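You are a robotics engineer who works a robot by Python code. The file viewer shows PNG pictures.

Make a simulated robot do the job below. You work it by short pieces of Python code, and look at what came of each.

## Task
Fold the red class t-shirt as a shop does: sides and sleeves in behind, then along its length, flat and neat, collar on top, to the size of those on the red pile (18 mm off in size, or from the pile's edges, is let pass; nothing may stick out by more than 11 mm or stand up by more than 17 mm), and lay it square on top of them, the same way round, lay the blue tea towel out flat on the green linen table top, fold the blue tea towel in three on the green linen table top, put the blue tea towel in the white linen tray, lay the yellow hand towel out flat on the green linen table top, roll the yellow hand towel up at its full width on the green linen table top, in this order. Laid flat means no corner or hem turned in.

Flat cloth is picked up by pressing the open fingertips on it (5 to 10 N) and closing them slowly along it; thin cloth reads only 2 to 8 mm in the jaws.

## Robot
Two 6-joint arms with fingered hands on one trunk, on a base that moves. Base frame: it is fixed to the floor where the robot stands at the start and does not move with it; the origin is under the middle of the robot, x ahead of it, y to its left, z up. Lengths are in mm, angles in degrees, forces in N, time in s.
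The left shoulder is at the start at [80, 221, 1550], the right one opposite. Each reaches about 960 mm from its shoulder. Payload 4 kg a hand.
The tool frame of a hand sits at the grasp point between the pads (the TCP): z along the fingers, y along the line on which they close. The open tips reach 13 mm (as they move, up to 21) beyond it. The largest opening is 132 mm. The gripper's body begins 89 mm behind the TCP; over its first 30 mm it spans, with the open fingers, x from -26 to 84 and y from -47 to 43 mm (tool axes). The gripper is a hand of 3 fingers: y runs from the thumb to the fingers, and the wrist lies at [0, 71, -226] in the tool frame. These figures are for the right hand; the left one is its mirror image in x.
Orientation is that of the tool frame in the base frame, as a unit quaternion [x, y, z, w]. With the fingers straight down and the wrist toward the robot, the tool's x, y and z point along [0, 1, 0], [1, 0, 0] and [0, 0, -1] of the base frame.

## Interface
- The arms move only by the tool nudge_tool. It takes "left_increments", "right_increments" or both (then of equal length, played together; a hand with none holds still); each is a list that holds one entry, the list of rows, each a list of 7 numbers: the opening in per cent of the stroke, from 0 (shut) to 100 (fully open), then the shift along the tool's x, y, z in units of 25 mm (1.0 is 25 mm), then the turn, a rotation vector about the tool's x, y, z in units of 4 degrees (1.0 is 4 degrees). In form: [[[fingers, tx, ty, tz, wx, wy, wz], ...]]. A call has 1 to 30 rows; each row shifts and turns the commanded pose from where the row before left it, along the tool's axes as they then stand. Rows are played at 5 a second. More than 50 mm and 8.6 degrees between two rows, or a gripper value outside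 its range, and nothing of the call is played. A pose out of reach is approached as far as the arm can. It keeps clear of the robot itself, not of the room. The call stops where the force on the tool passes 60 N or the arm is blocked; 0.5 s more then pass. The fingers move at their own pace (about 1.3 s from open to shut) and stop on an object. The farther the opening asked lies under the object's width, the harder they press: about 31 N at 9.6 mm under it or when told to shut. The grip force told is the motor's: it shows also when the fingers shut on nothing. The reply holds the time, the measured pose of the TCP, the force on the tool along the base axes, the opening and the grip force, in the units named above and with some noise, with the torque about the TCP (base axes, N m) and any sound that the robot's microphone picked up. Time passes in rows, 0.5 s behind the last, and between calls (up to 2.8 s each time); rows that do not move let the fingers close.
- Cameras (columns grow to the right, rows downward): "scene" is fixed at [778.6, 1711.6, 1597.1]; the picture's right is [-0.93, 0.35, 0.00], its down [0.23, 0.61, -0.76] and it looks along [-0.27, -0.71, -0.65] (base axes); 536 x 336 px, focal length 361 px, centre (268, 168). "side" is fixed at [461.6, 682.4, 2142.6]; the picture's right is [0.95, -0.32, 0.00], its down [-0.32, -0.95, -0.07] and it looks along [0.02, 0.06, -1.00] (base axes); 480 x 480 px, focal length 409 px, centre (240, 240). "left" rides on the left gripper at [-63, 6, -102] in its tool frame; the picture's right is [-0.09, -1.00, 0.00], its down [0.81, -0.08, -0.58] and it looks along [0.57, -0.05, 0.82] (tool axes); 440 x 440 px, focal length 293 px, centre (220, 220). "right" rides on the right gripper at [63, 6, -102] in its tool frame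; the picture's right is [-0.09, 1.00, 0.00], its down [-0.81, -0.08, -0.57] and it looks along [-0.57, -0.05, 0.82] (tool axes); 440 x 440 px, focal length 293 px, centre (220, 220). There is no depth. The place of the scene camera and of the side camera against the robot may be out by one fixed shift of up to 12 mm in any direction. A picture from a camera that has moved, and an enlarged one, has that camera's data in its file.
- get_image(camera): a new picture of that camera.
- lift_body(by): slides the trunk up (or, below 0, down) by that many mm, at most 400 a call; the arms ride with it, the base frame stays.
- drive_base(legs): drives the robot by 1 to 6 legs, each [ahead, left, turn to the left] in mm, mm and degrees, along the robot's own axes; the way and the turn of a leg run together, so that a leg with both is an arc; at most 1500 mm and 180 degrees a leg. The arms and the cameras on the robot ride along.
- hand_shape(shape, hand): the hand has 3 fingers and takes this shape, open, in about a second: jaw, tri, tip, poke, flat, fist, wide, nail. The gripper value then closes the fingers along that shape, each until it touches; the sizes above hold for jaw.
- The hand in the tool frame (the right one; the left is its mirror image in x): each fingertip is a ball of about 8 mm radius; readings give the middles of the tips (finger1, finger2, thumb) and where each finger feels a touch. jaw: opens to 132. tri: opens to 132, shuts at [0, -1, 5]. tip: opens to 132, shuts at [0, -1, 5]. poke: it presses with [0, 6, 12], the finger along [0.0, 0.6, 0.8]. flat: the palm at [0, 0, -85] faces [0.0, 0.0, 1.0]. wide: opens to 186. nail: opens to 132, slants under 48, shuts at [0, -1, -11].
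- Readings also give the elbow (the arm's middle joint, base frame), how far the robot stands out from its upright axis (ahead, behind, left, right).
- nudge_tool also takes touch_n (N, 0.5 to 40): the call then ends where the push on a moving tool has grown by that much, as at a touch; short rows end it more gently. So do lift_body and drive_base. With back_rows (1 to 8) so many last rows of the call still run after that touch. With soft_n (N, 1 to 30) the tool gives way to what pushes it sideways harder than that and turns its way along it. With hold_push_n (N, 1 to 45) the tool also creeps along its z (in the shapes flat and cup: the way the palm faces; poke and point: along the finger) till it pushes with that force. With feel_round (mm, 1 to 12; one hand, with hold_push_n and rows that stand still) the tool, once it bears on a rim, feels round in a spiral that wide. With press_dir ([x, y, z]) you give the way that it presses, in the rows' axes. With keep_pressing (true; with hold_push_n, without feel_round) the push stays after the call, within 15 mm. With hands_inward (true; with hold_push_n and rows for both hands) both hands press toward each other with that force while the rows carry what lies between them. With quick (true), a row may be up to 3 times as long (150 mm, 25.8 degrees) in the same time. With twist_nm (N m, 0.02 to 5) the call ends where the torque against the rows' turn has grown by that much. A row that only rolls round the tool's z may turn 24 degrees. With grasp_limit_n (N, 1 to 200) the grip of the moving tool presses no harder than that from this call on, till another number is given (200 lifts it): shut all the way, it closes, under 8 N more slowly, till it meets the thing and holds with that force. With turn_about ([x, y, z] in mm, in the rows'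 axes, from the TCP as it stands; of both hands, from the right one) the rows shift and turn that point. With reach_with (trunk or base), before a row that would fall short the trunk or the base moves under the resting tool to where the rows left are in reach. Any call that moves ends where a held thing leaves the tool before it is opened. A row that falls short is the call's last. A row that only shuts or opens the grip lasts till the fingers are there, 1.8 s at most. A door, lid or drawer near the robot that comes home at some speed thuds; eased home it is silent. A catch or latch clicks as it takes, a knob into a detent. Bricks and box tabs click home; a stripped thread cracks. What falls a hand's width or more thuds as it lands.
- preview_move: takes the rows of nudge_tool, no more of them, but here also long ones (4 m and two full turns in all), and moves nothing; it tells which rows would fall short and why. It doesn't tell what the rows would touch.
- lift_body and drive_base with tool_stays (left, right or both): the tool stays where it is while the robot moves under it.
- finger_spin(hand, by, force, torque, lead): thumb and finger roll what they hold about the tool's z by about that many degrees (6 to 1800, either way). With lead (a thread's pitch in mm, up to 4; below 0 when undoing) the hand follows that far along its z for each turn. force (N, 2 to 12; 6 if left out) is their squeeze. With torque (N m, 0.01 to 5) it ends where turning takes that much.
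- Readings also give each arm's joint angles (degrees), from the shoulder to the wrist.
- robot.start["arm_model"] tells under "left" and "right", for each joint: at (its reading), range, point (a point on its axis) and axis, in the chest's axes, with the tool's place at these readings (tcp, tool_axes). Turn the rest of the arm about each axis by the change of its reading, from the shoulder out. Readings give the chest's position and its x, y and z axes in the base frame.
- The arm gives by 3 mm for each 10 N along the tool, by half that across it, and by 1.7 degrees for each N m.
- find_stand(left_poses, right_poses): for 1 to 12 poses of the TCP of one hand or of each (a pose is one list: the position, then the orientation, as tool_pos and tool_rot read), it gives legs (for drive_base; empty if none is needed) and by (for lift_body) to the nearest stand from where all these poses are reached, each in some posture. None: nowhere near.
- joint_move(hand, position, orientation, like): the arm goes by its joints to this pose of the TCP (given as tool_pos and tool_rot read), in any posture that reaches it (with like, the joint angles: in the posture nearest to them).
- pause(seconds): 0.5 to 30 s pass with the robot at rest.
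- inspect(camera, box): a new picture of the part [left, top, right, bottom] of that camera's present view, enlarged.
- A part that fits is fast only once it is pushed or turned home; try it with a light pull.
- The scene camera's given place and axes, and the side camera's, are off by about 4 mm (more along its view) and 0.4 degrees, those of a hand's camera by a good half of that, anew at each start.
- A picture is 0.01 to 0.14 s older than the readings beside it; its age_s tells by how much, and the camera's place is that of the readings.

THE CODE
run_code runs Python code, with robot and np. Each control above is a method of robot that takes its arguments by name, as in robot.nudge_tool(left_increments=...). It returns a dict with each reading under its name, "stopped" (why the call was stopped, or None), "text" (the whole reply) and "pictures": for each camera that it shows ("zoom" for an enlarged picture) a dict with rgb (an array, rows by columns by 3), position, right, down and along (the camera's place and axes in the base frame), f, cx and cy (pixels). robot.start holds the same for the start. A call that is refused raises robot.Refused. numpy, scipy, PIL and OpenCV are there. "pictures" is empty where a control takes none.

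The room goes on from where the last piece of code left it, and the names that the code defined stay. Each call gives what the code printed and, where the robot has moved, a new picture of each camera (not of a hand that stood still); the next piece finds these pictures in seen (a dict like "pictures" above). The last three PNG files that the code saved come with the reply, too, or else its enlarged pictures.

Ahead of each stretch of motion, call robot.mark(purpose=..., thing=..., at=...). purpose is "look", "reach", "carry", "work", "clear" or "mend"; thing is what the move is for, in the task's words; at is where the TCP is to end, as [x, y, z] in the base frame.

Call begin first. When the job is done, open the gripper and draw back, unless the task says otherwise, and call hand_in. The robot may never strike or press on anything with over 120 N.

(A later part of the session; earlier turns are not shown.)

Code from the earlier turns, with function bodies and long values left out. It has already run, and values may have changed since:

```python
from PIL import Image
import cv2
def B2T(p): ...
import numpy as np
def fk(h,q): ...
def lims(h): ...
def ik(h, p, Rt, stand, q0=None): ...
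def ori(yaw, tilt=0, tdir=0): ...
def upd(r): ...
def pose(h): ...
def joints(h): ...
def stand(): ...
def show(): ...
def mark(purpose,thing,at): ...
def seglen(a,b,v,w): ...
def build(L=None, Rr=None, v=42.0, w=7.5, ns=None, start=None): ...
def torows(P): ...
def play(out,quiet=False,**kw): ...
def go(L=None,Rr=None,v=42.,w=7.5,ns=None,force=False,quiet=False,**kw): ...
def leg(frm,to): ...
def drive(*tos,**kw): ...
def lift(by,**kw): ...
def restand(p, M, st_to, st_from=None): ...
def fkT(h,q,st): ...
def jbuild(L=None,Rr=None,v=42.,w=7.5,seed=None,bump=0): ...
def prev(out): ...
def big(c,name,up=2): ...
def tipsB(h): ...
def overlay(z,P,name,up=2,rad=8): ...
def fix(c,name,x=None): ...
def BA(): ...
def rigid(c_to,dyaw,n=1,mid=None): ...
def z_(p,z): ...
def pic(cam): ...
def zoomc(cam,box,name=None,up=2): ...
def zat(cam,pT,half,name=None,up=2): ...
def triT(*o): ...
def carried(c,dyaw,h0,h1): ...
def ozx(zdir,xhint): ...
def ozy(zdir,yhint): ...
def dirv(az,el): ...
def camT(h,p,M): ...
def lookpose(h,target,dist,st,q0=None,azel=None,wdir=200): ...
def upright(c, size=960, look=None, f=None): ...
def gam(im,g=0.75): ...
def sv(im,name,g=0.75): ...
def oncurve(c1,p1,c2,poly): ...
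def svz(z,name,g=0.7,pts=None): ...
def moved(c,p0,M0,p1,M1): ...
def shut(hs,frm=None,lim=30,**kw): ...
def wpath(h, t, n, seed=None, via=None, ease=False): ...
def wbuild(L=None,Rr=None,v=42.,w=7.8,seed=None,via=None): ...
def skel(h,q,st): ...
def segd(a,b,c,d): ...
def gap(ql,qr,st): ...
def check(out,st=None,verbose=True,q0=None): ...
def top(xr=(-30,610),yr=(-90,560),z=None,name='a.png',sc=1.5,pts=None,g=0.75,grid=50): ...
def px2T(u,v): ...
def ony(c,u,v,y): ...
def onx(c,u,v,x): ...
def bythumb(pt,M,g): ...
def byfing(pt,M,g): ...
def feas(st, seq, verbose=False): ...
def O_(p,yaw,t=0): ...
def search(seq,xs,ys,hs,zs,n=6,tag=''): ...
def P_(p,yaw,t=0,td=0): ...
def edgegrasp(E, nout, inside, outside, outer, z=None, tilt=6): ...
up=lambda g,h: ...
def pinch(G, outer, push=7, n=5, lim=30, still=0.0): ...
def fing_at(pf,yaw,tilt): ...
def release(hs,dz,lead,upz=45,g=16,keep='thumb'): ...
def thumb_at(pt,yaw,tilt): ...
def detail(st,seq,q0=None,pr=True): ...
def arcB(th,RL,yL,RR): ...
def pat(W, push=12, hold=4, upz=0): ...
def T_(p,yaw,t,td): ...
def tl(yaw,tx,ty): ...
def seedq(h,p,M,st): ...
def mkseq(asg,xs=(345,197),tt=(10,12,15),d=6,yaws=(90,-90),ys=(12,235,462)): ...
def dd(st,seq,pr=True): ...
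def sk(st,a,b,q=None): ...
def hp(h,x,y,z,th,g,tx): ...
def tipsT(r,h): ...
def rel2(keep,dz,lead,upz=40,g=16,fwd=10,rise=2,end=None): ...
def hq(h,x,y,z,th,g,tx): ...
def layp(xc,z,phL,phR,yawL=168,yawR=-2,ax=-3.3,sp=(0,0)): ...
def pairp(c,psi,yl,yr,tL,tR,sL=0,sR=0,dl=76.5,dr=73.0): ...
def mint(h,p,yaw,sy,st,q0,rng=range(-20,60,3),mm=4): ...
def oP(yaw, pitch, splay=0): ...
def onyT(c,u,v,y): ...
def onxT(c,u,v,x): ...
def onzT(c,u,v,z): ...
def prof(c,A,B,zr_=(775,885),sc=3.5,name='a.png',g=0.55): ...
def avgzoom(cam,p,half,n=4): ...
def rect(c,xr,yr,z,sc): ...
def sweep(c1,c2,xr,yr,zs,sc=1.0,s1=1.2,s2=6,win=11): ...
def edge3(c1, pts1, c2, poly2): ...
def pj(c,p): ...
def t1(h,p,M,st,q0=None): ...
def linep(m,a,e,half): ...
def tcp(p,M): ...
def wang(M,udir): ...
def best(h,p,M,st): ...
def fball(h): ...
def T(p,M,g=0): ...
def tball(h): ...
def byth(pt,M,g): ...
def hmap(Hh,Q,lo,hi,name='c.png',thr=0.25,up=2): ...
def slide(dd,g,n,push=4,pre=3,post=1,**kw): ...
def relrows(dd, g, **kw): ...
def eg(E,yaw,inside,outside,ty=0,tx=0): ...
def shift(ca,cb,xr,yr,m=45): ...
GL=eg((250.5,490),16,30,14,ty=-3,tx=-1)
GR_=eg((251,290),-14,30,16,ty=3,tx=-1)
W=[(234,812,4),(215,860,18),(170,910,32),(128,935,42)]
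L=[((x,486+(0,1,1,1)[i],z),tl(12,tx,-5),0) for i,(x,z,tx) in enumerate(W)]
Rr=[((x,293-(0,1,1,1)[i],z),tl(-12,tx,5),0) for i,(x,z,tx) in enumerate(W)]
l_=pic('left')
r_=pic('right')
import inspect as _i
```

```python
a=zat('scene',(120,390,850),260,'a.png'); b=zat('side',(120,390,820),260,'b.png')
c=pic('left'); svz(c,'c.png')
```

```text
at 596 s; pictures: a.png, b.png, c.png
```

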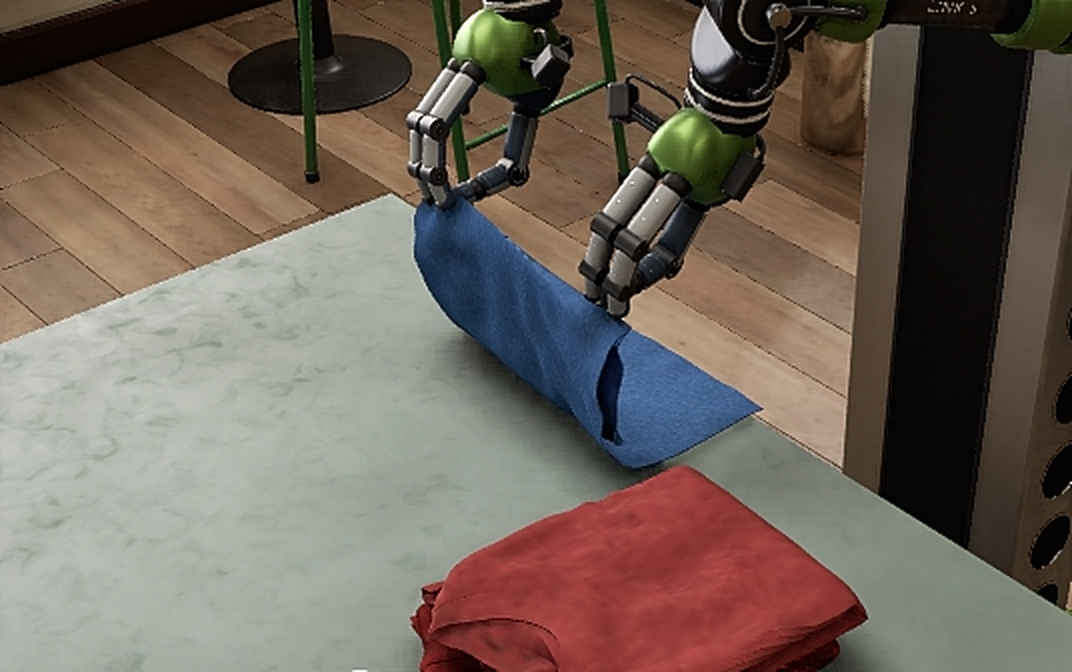

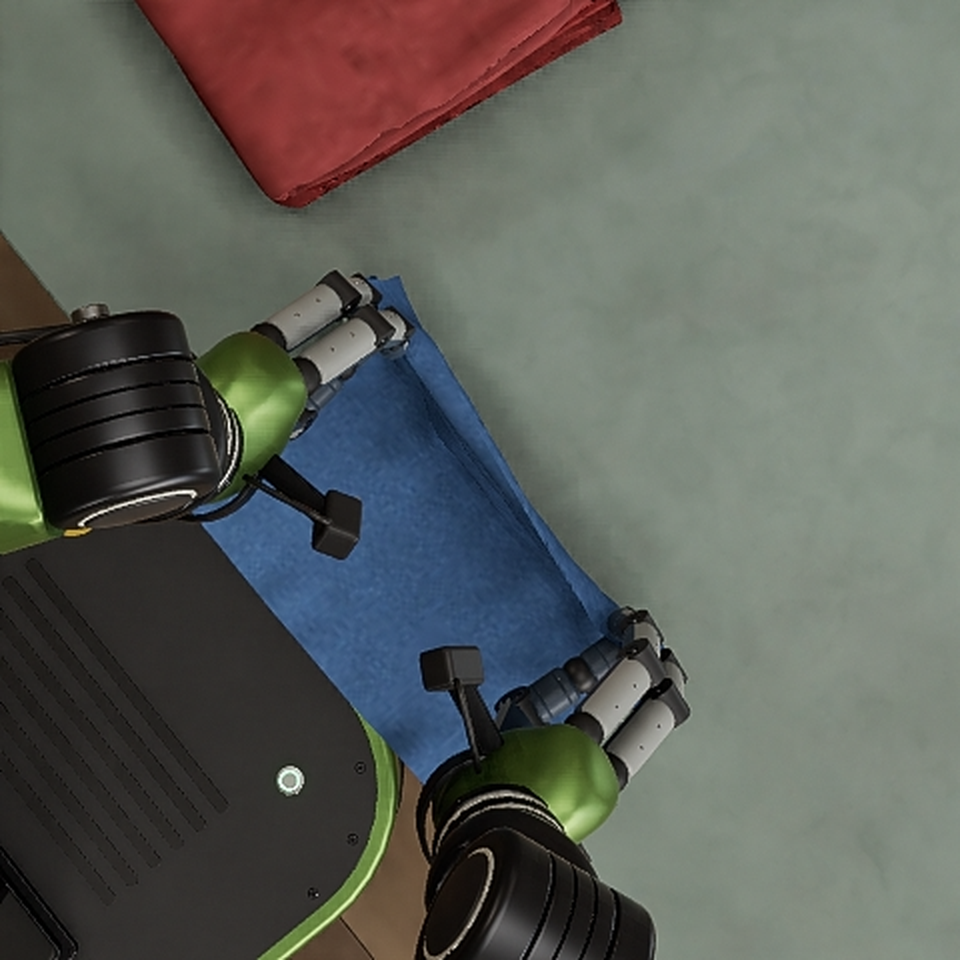

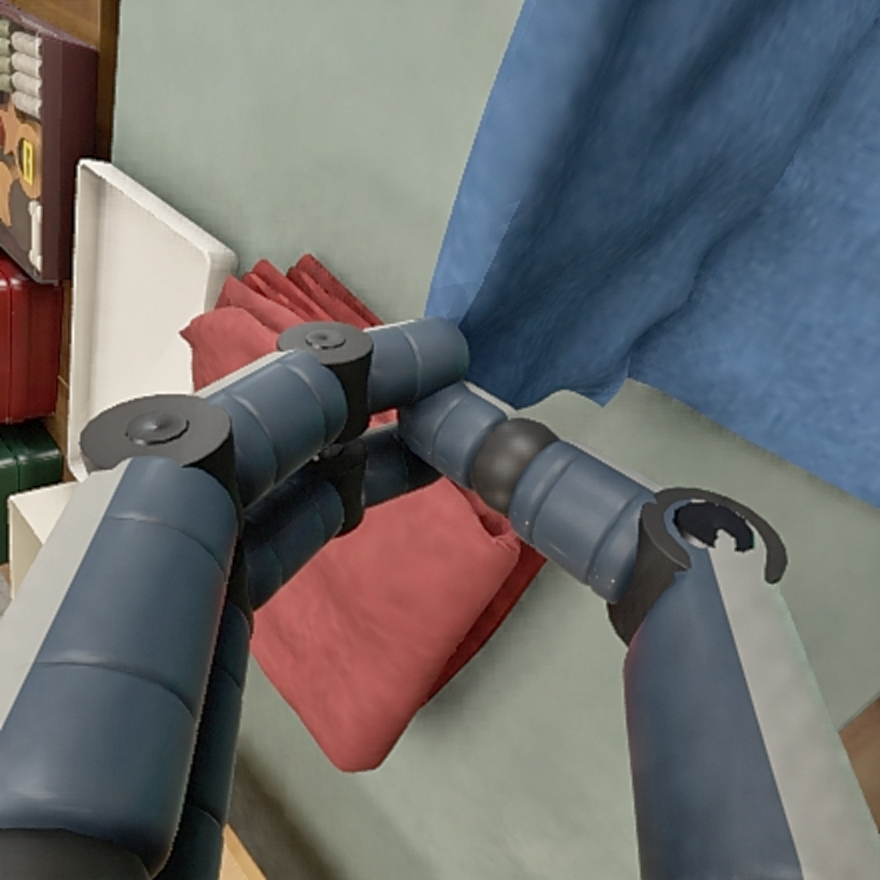

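```python
a=zat('scene',(90,500,830),110,'a.png'); c=pic('right'); svz(c,'c.png'); 
b=zat('side',(40,420,780),200,'b.png')
for p in [(0,517,780),(-20,517,780),(125,517,780),(125,517,800),(125,517,820),(100,517,780)]: print(p,pj(a,p).round())
```

```text
(0, 517, 780) [772. 380.]
(-20, 517, 780) [814. 357.]
(125, 517, 780) [497. 527.]
(125, 517, 800) [496. 478.]
(125, 517, 820) [495. 428.]
(100, 517, 780) [554. 496.]
at 596 s; pictures: a.png, c.png, b.png
```

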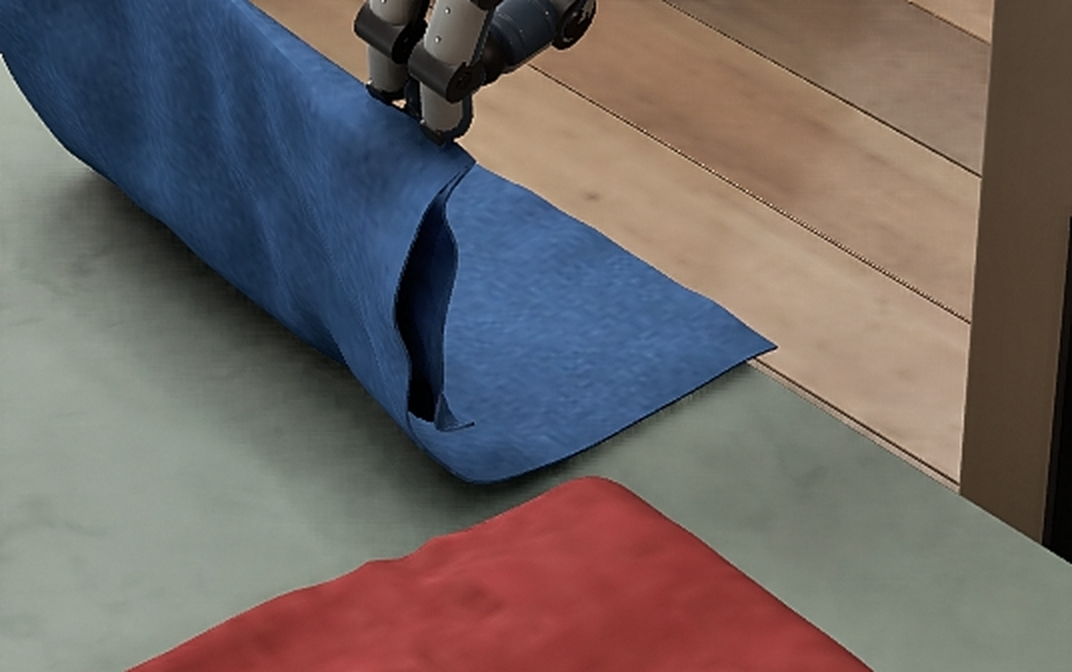

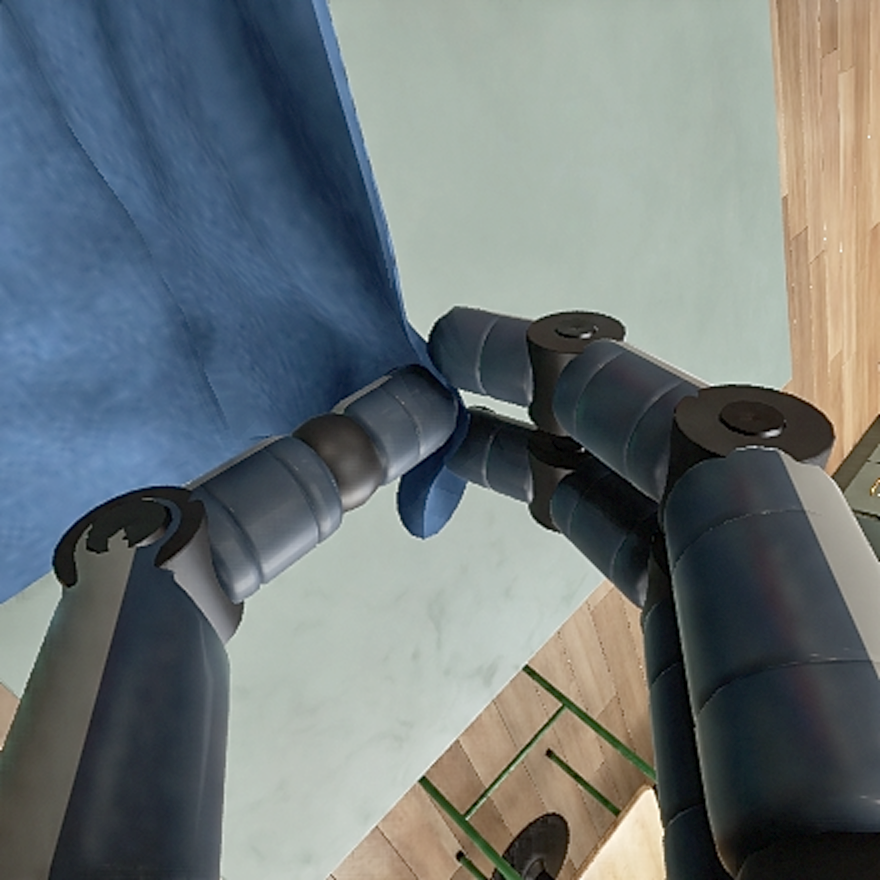

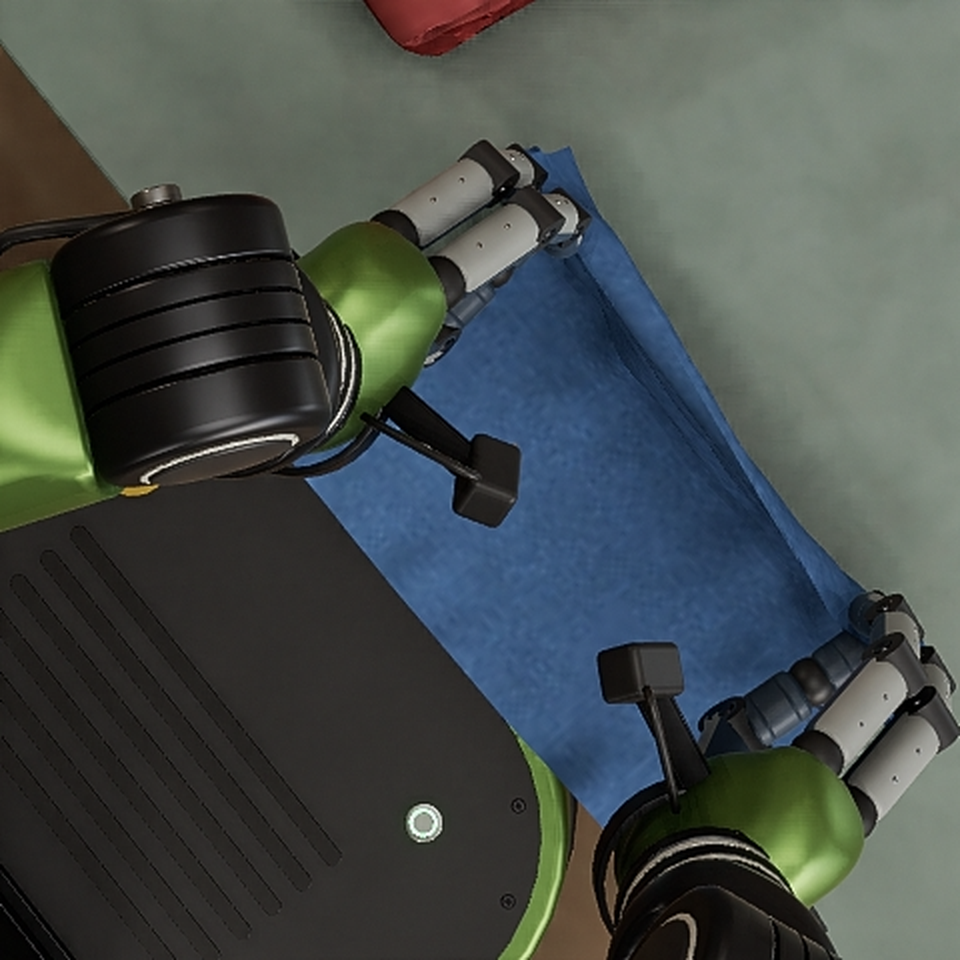

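```python
print(onzT(a,778,347,783),onzT(a,750,359,781),onzT(a,700,295,783),onzT(a,560,205,783),onzT(a,960,492,780), onzT(a,540,470,782))
print(onyT(a,440,430,513),onyT(a,472,425,513),onyT(a,474,160,513),onyT(a,480,483,513))
st=stand(); print(st)
q0={h:np.array(joints(h),float) for h in('left','right')}
for x,z,tx in [(130,895,40),(160,862,30),(200,830,15),(240,799,0),(240,799,-8),(245,799,-15)]:
    print(x,z,tx,sk(st,T((x,489,z),tl(12,tx,-5))[:2],T((x,291,z),tl(-12,tx,5))[:2],q0)[:2])
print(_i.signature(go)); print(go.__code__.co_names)
```

```text
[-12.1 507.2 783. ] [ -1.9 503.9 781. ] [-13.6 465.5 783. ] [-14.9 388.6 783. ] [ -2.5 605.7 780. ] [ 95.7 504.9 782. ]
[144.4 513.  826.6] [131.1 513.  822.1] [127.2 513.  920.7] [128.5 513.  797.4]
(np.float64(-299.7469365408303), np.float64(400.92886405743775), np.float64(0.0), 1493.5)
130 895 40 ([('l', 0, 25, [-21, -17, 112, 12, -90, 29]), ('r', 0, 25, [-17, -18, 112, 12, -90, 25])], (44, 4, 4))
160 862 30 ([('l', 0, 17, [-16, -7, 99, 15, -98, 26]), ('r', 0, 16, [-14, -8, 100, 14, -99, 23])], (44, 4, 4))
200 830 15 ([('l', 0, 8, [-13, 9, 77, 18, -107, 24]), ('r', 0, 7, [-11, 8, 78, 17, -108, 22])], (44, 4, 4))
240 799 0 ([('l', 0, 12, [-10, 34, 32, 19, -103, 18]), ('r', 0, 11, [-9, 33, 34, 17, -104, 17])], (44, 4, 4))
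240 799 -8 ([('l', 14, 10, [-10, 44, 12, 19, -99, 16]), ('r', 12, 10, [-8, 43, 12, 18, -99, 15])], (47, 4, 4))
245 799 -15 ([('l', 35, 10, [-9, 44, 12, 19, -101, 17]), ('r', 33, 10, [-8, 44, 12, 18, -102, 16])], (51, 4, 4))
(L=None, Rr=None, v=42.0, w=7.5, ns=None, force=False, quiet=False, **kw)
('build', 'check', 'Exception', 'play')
at 596 s; pictures: none, as the robot has not moved
```

```python
mark('work','blue tea towel',(242,390,803))
W=[(133,896,40),(160,863,31),(200,831,17),(238,803,3)]
r=go([T((x,489,z),tl(12,tx,-5),0) for x,z,tx in W],[T((x,291,z),tl(-12,tx,5),0) for x,z,tx in W],v=14,w=4)
a=zat('scene',(130,400,790),170,'a.png'); b=zat('side',(130,390,790),200,'b.png')
```

```text
t 599.6 stand [-299.7  400.9    0.  1494.5] stopped None
  left [239.1 487.3 807.3] y [0.98 0.21 0.04] z [ 0.05 -0.08 -0.99] w 0.1 g 22.4 F [ 0.  -0.9  0.2] q [ -11.   28.   44.   18. -105.   20.]
  right [240.  292.6 808.1] y [ 0.98 -0.21  0.04] z [ 0.06  0.09 -0.99] w 7.0 g 21.8 F [0.3 1.7 0.3] q [  -9.   27.   46.   17. -106.   19.]
at 600 s; pictures: scene, right, left, side, a.png, b.png
```

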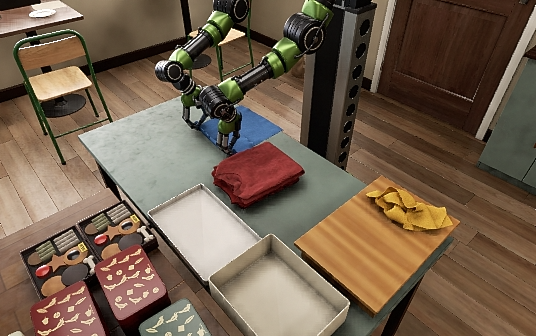

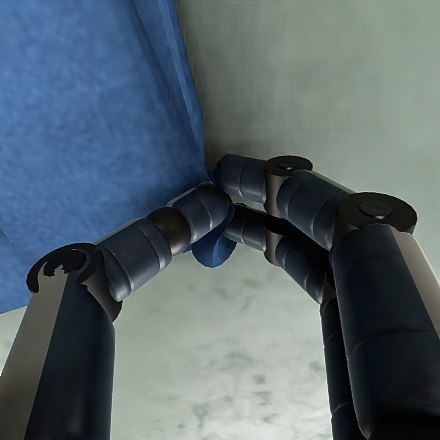

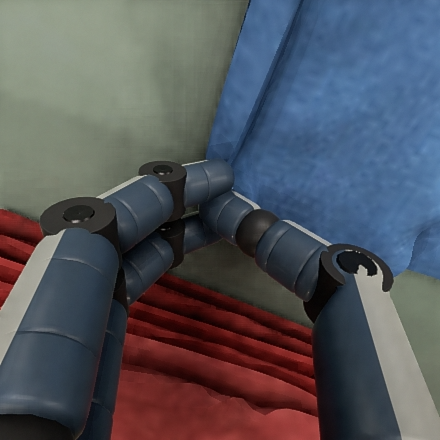

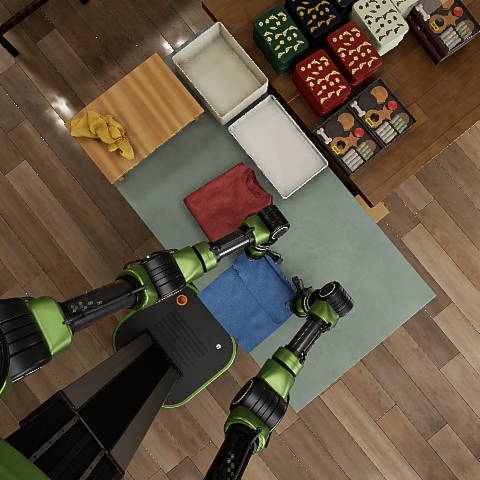

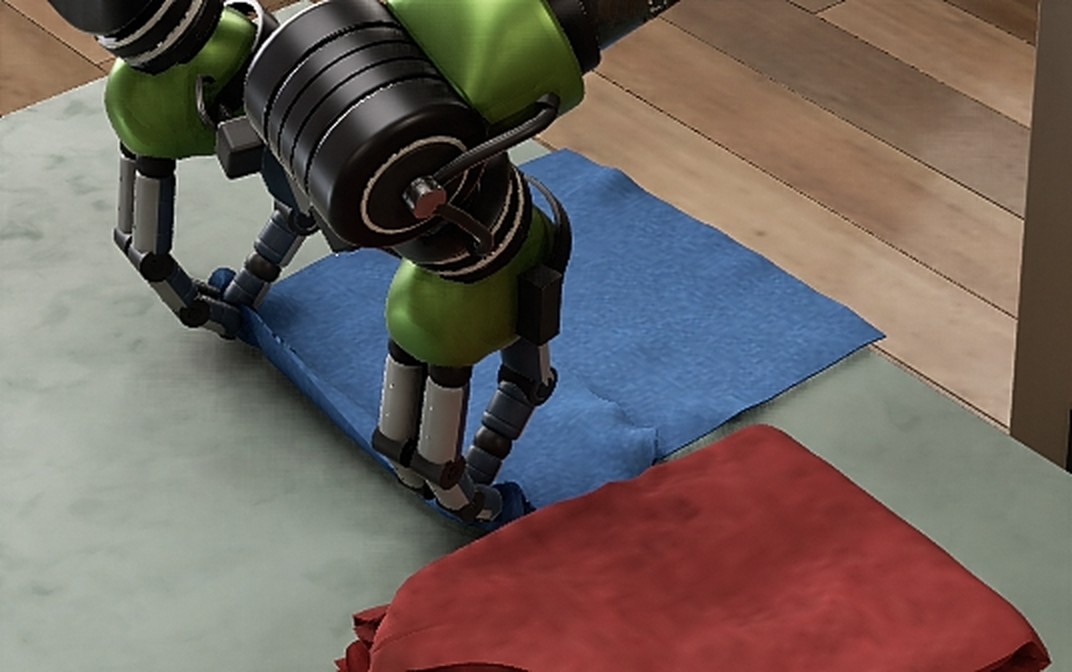

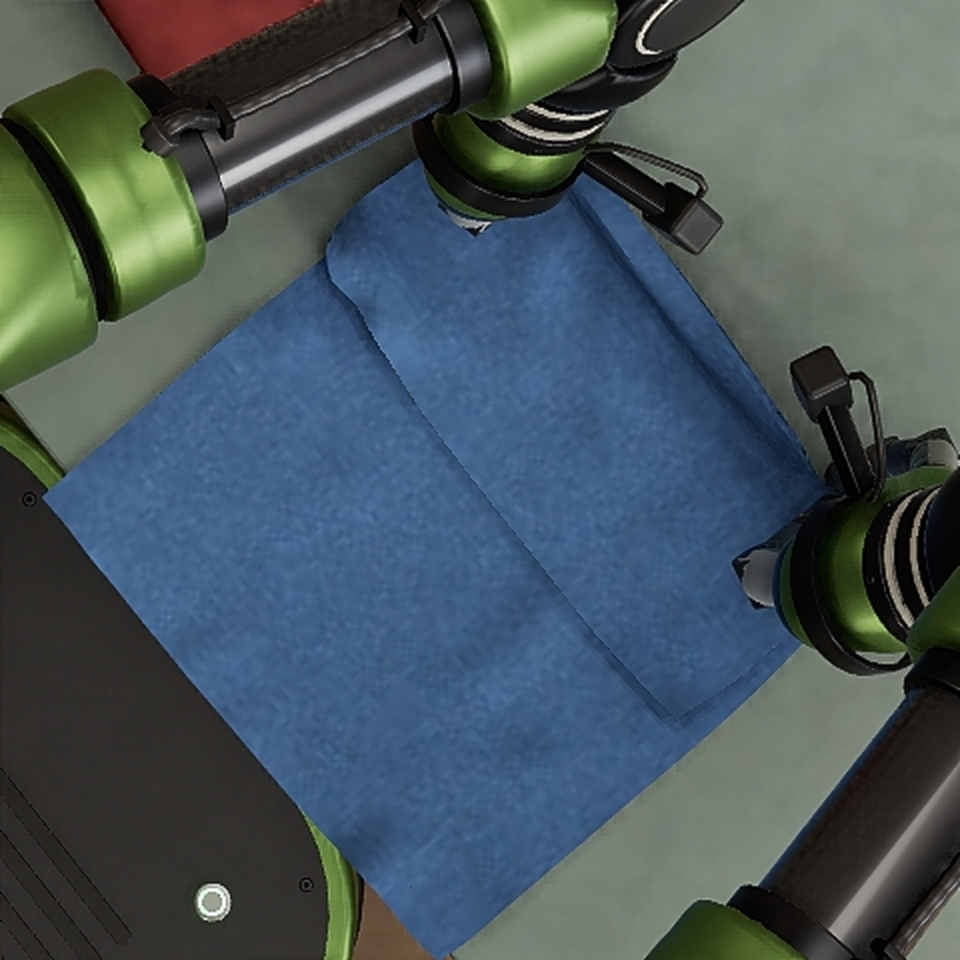

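```python
for nm,(u,v),z in [('nearL',(43,496),782),('edgeL',(66,473),781),('flapR',(675,727),786),('flap mid',(500,513),786),('flapL',(328,262),790),('fold mid',(715,325),795),('sideR',(680,733),782),('nearR',(435,957),782),('sideL',(320,262),782)]:
    print(nm,onzT(b,u,v,z))
a2=zat('scene',(140,500,790),60,'a.png'); b2=zat('side',(140,500,790),70,'b.png'); c=pic('left'); svz(c,'c.png')
```

```text
nearL [-17.3 502.7 782. ]
edgeL [ -3.9 504.2 781. ]
flapR [129.2 262.7 786. ]
flap mid [128.  377.3 786. ]
flapL [137.5 504.1 790. ]
fold mid [247.1 382.4 795. ]
sideR [129.2 258.8 782. ]
nearR [ -8.4 251.2 782. ]
sideL [134.8 506.4 782. ]
at 600 s; pictures: a.png, b.png, c.png
```

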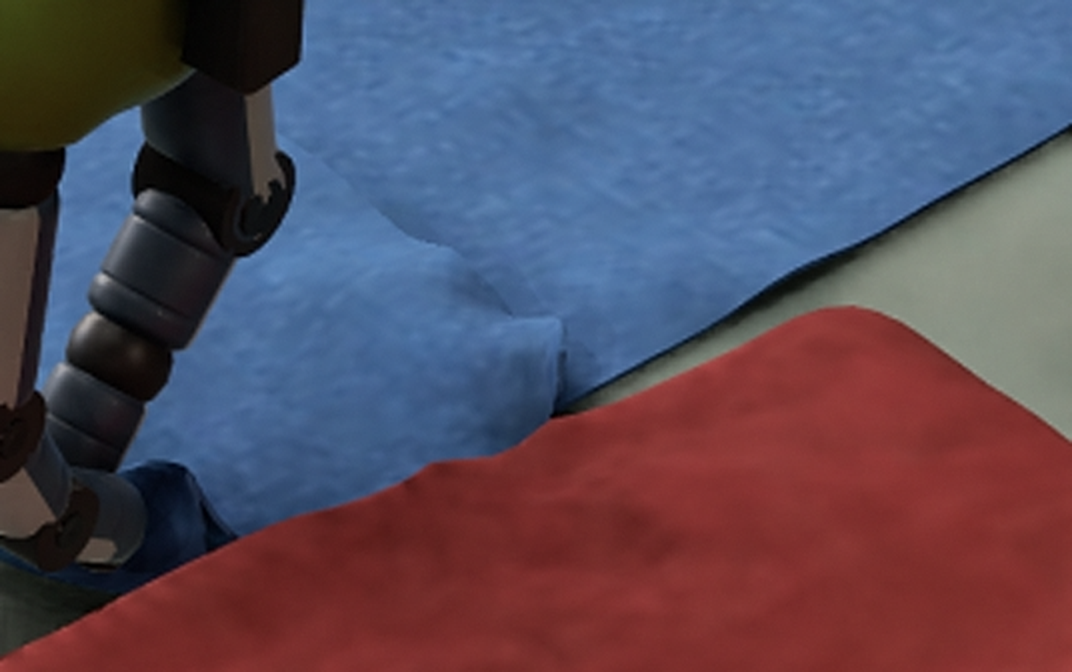

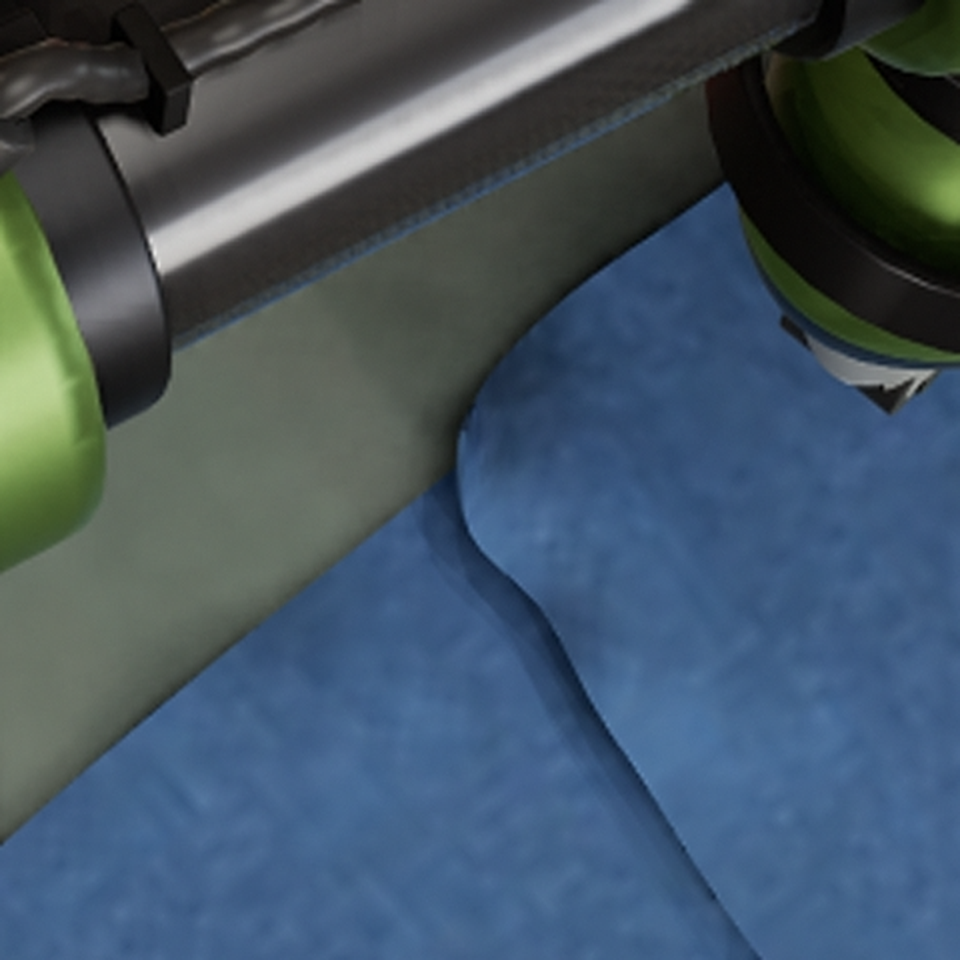

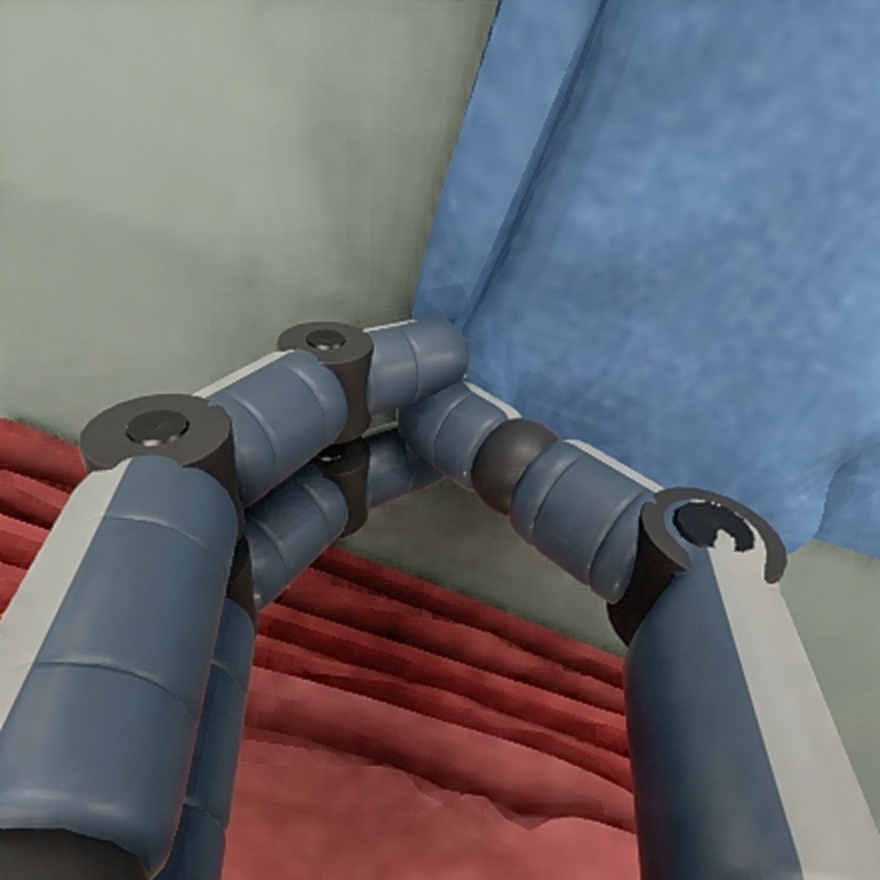

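```python
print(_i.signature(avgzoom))
def enh(cam,pT,half,name,n=6,lo=1,hi=99,ch=2):
    zs=[zat(cam,pT,half) for _ in range(n)]
    z=dict(zs[0]); im=np.mean([q['rgb'].astype(float) for q in zs],0)
    im=cv2.resize(im,None,fx=2,fy=2,interpolation=cv2.INTER_CUBIC)
    g=im[...,ch]; m=(im[...,2]>im[...,0]*1.3) if ch==2 else (im[...,0]>im[...,2]*1.6)
    a_,b_=np.percentile(g[m],[lo,hi]) if m.sum()>100 else (0,255)
    out=np.clip((im-a_*0.8*im.mean((0,1))/g.mean())/(b_-a_*0.8)*230,0,255).astype(np.uint8)
    Image.fromarray(out).save(name); return z
a2=enh('scene',(140,495,790),50,'a.png'); b2=enh('side',(140,495,790),60,'b.png')
c2=zoomc('left',[340,190,440,290],'c.png')
```

```text
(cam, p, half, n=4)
at 600 s; pictures: a.png, b.png, c.png
```

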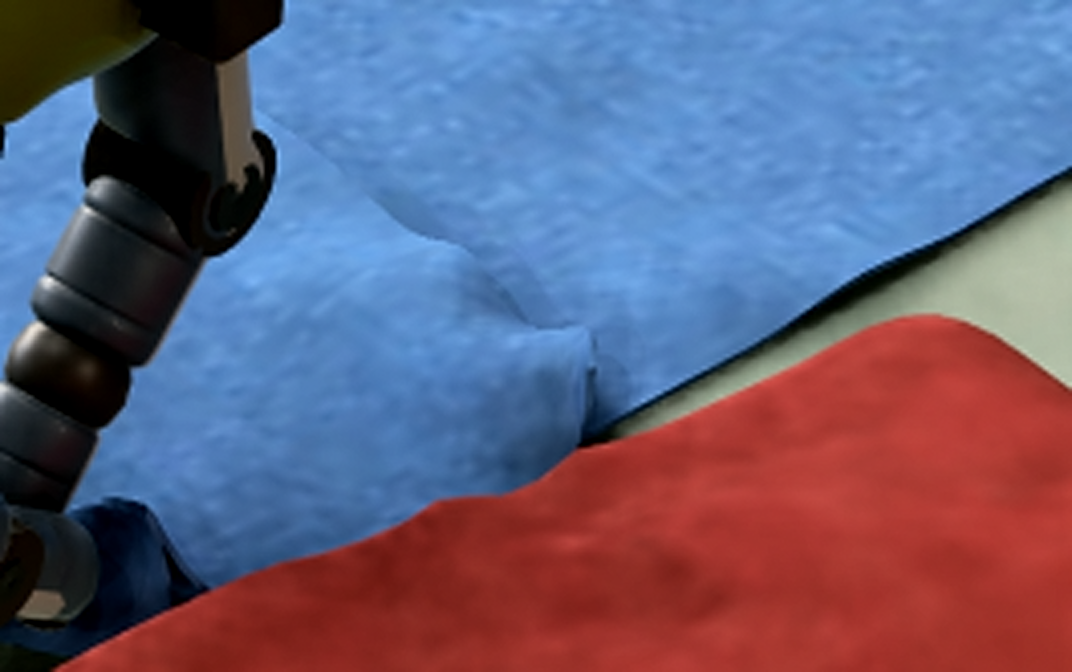

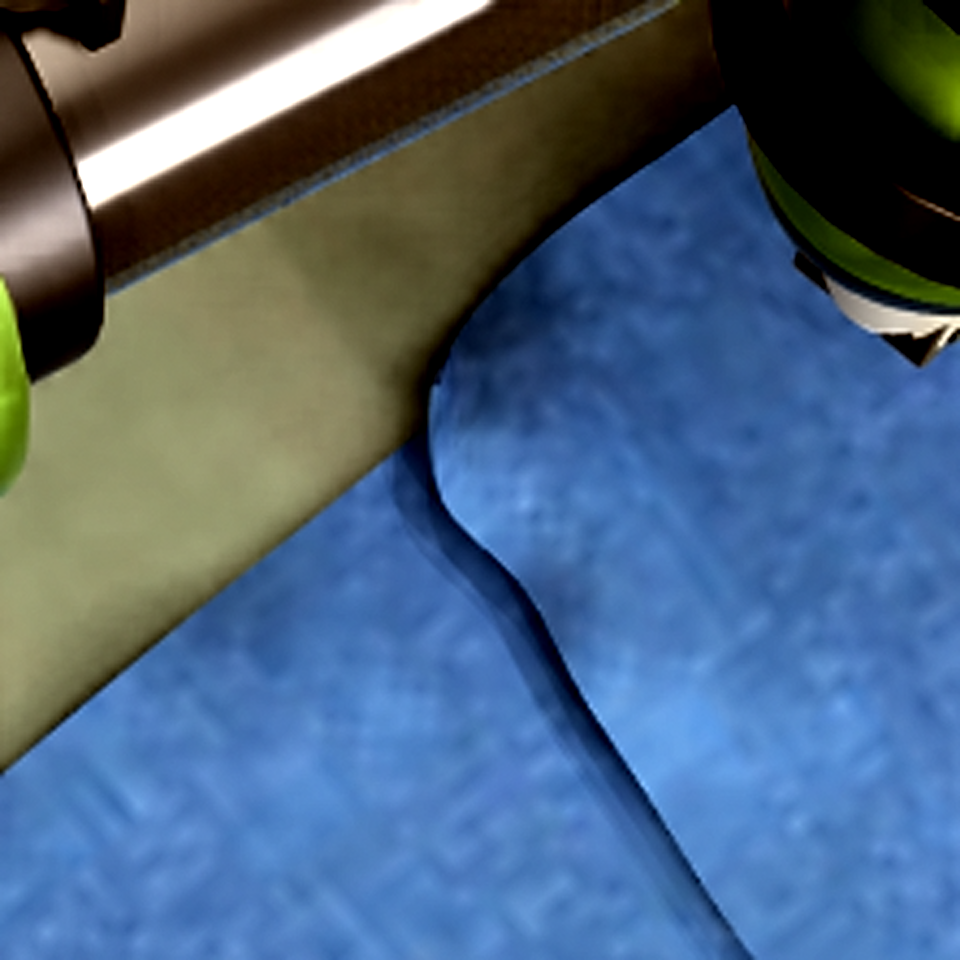

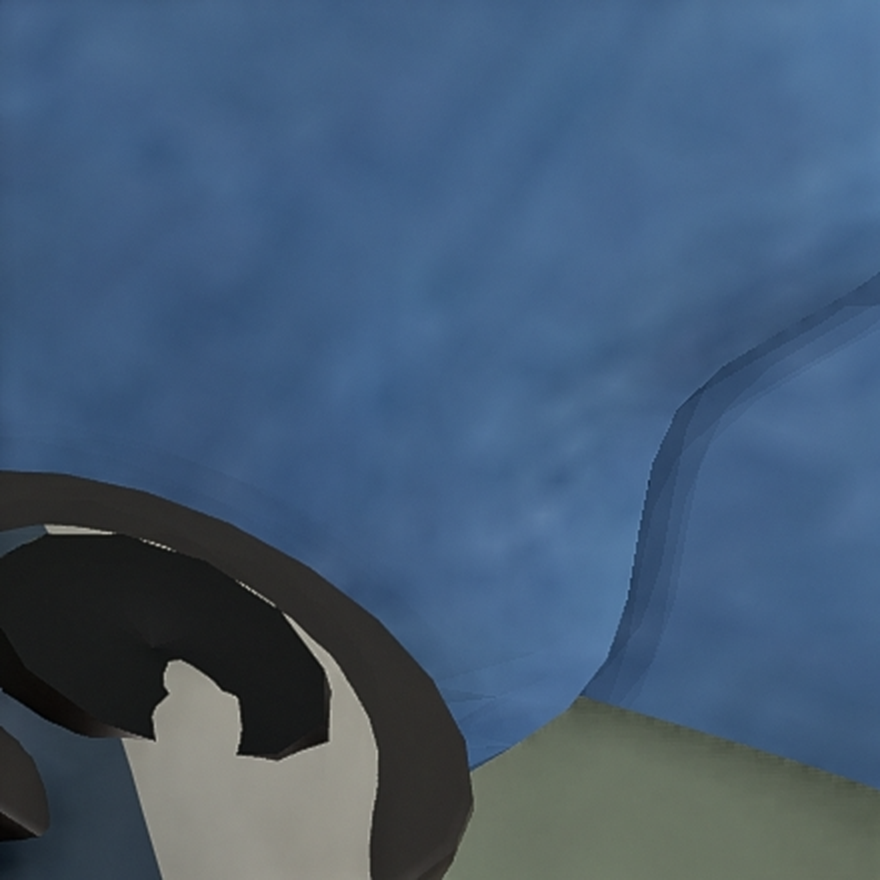

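```python
q0={h:np.array(joints(h),float) for h in('left','right')}
for bx,cz in [(-300,1493),(-300,1530),(-330,1470),(-330,1493),(-350,1450),(-350,1480),(-380,1440),(-400,1420)]:
    s=(bx,400.9,0,cz); o=[]
    for x,z,tx,yw,ty in [(-20,790,30,15,6),(-20,790,38,15,6),(-20,790,46,15,6),(60,900,42,14,6),(130,900,35,12,5),(235,805,0,12,5),(235,805,10,12,5)]:
        k=sk(s,T((x,480,z),tl(yw,tx,-ty))[:2],T((x,278,z),tl(-yw,tx,ty))[:2],q0)
        o.append((max(k[0][0][1],k[0][1][1]),min(k[0][0][2],k[0][1][2]),k[1][0]))
    print(bx,cz,o)
```

```text
-300 1493 [(0, 34, 55), (0, 31, 54), (0, 29, 54), (0, 26, 53), (0, 16, 48), (0, 7, 48), (0, 10, 48)]
-300 1530 [(0, 37, 55), (0, 34, 54), (0, 32, 54), (0, 33, 53), (0, 22, 48), (5, 10, 49), (0, 18, 48)]
-330 1470 [(0, 31, 55), (0, 33, 54), (0, 30, 54), (0, 25, 53), (0, 12, 48), (0, 7, 48), (0, 8, 48)]
-330 1493 [(0, 35, 55), (0, 35, 54), (0, 32, 54), (0, 29, 53), (0, 16, 48), (4, 10, 49), (0, 13, 48)]
-350 1450 [(0, 27, 55), (0, 35, 54), (0, 32, 54), (0, 21, 53), (0, 8, 48), (0, 7, 48), (0, 6, 48)]
-350 1480 [(0, 31, 55), (0, 37, 54), (0, 34, 54), (0, 26, 53), (0, 13, 48), (9, 10, 50), (0, 13, 48)]
-380 1440 [(0, 23, 55), (0, 35, 54), (0, 35, 54), (0, 18, 53), (0, 6, 48), (9, 10, 50), (0, 9, 48)]
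-400 1420 [(0, 19, 55), (0, 30, 54), (0, 35, 54), (0, 13, 53), (0, 3, 48), (13, 10, 51), (0, 8, 48)]
at 600 s; pictures: none, as the robot has not moved
```

```python
mark('clear','blue tea towel',(255,390,850))
Wp={}
for h,s,y in(('left',1,480),('right',-1,274)):
    p,M=pose(h); yv=M[:,1].copy(); yv[2]=0; yv/=np.linalg.norm(yv); g=22
    p1=p+[3,0,-4]; p2=p1+yv*(g*1.32/2)*0.9
    Wp[h]=[(p1,M,0),(p2,M,g),(p2+yv*8+[0,0,2],M,g),(p2+yv*14+[0,0,45],tl(12*s,8,-5*s),g),
           (np.array([130,(p[1]+y)/2,880.]),tl(14*s,24,-6*s),30),(np.array([-18,y,850.]),tl(15*s,36,-6*s),36)]
r=go(Wp['left'],Wp['right'],v=[8,10,8,20,38,38],ns=[1,3,0,0,0,0])
b=zat('side',(130,390,790),200,'b.png'); cl=pic('left'); cr=pic('right'); svz(cl,'c.png'); svz(cr,'d.png')
```

```text
t 603.7 stand [-299.7  400.9    0.  1494.6] stopped None
  left [-17.8 484.2 851.1] y [0.79 0.29 0.54] z [ 0.59 -0.1  -0.8 ] w 46.6 g 0.1 F [ 0.3 -0.3  0.7] q [-37. -34. 115.  15. -75.  44.]
  right [-17.7 272.7 849.2] y [ 0.79 -0.29  0.54] z [ 0.58  0.1  -0.81] w 46.7 g 0.1 F [ 0.2 -0.2  0.5] q [-22. -37. 116.  16. -78.  28.]
at 604 s; pictures: scene, right, left, side, b.png, c.png, d.png
```

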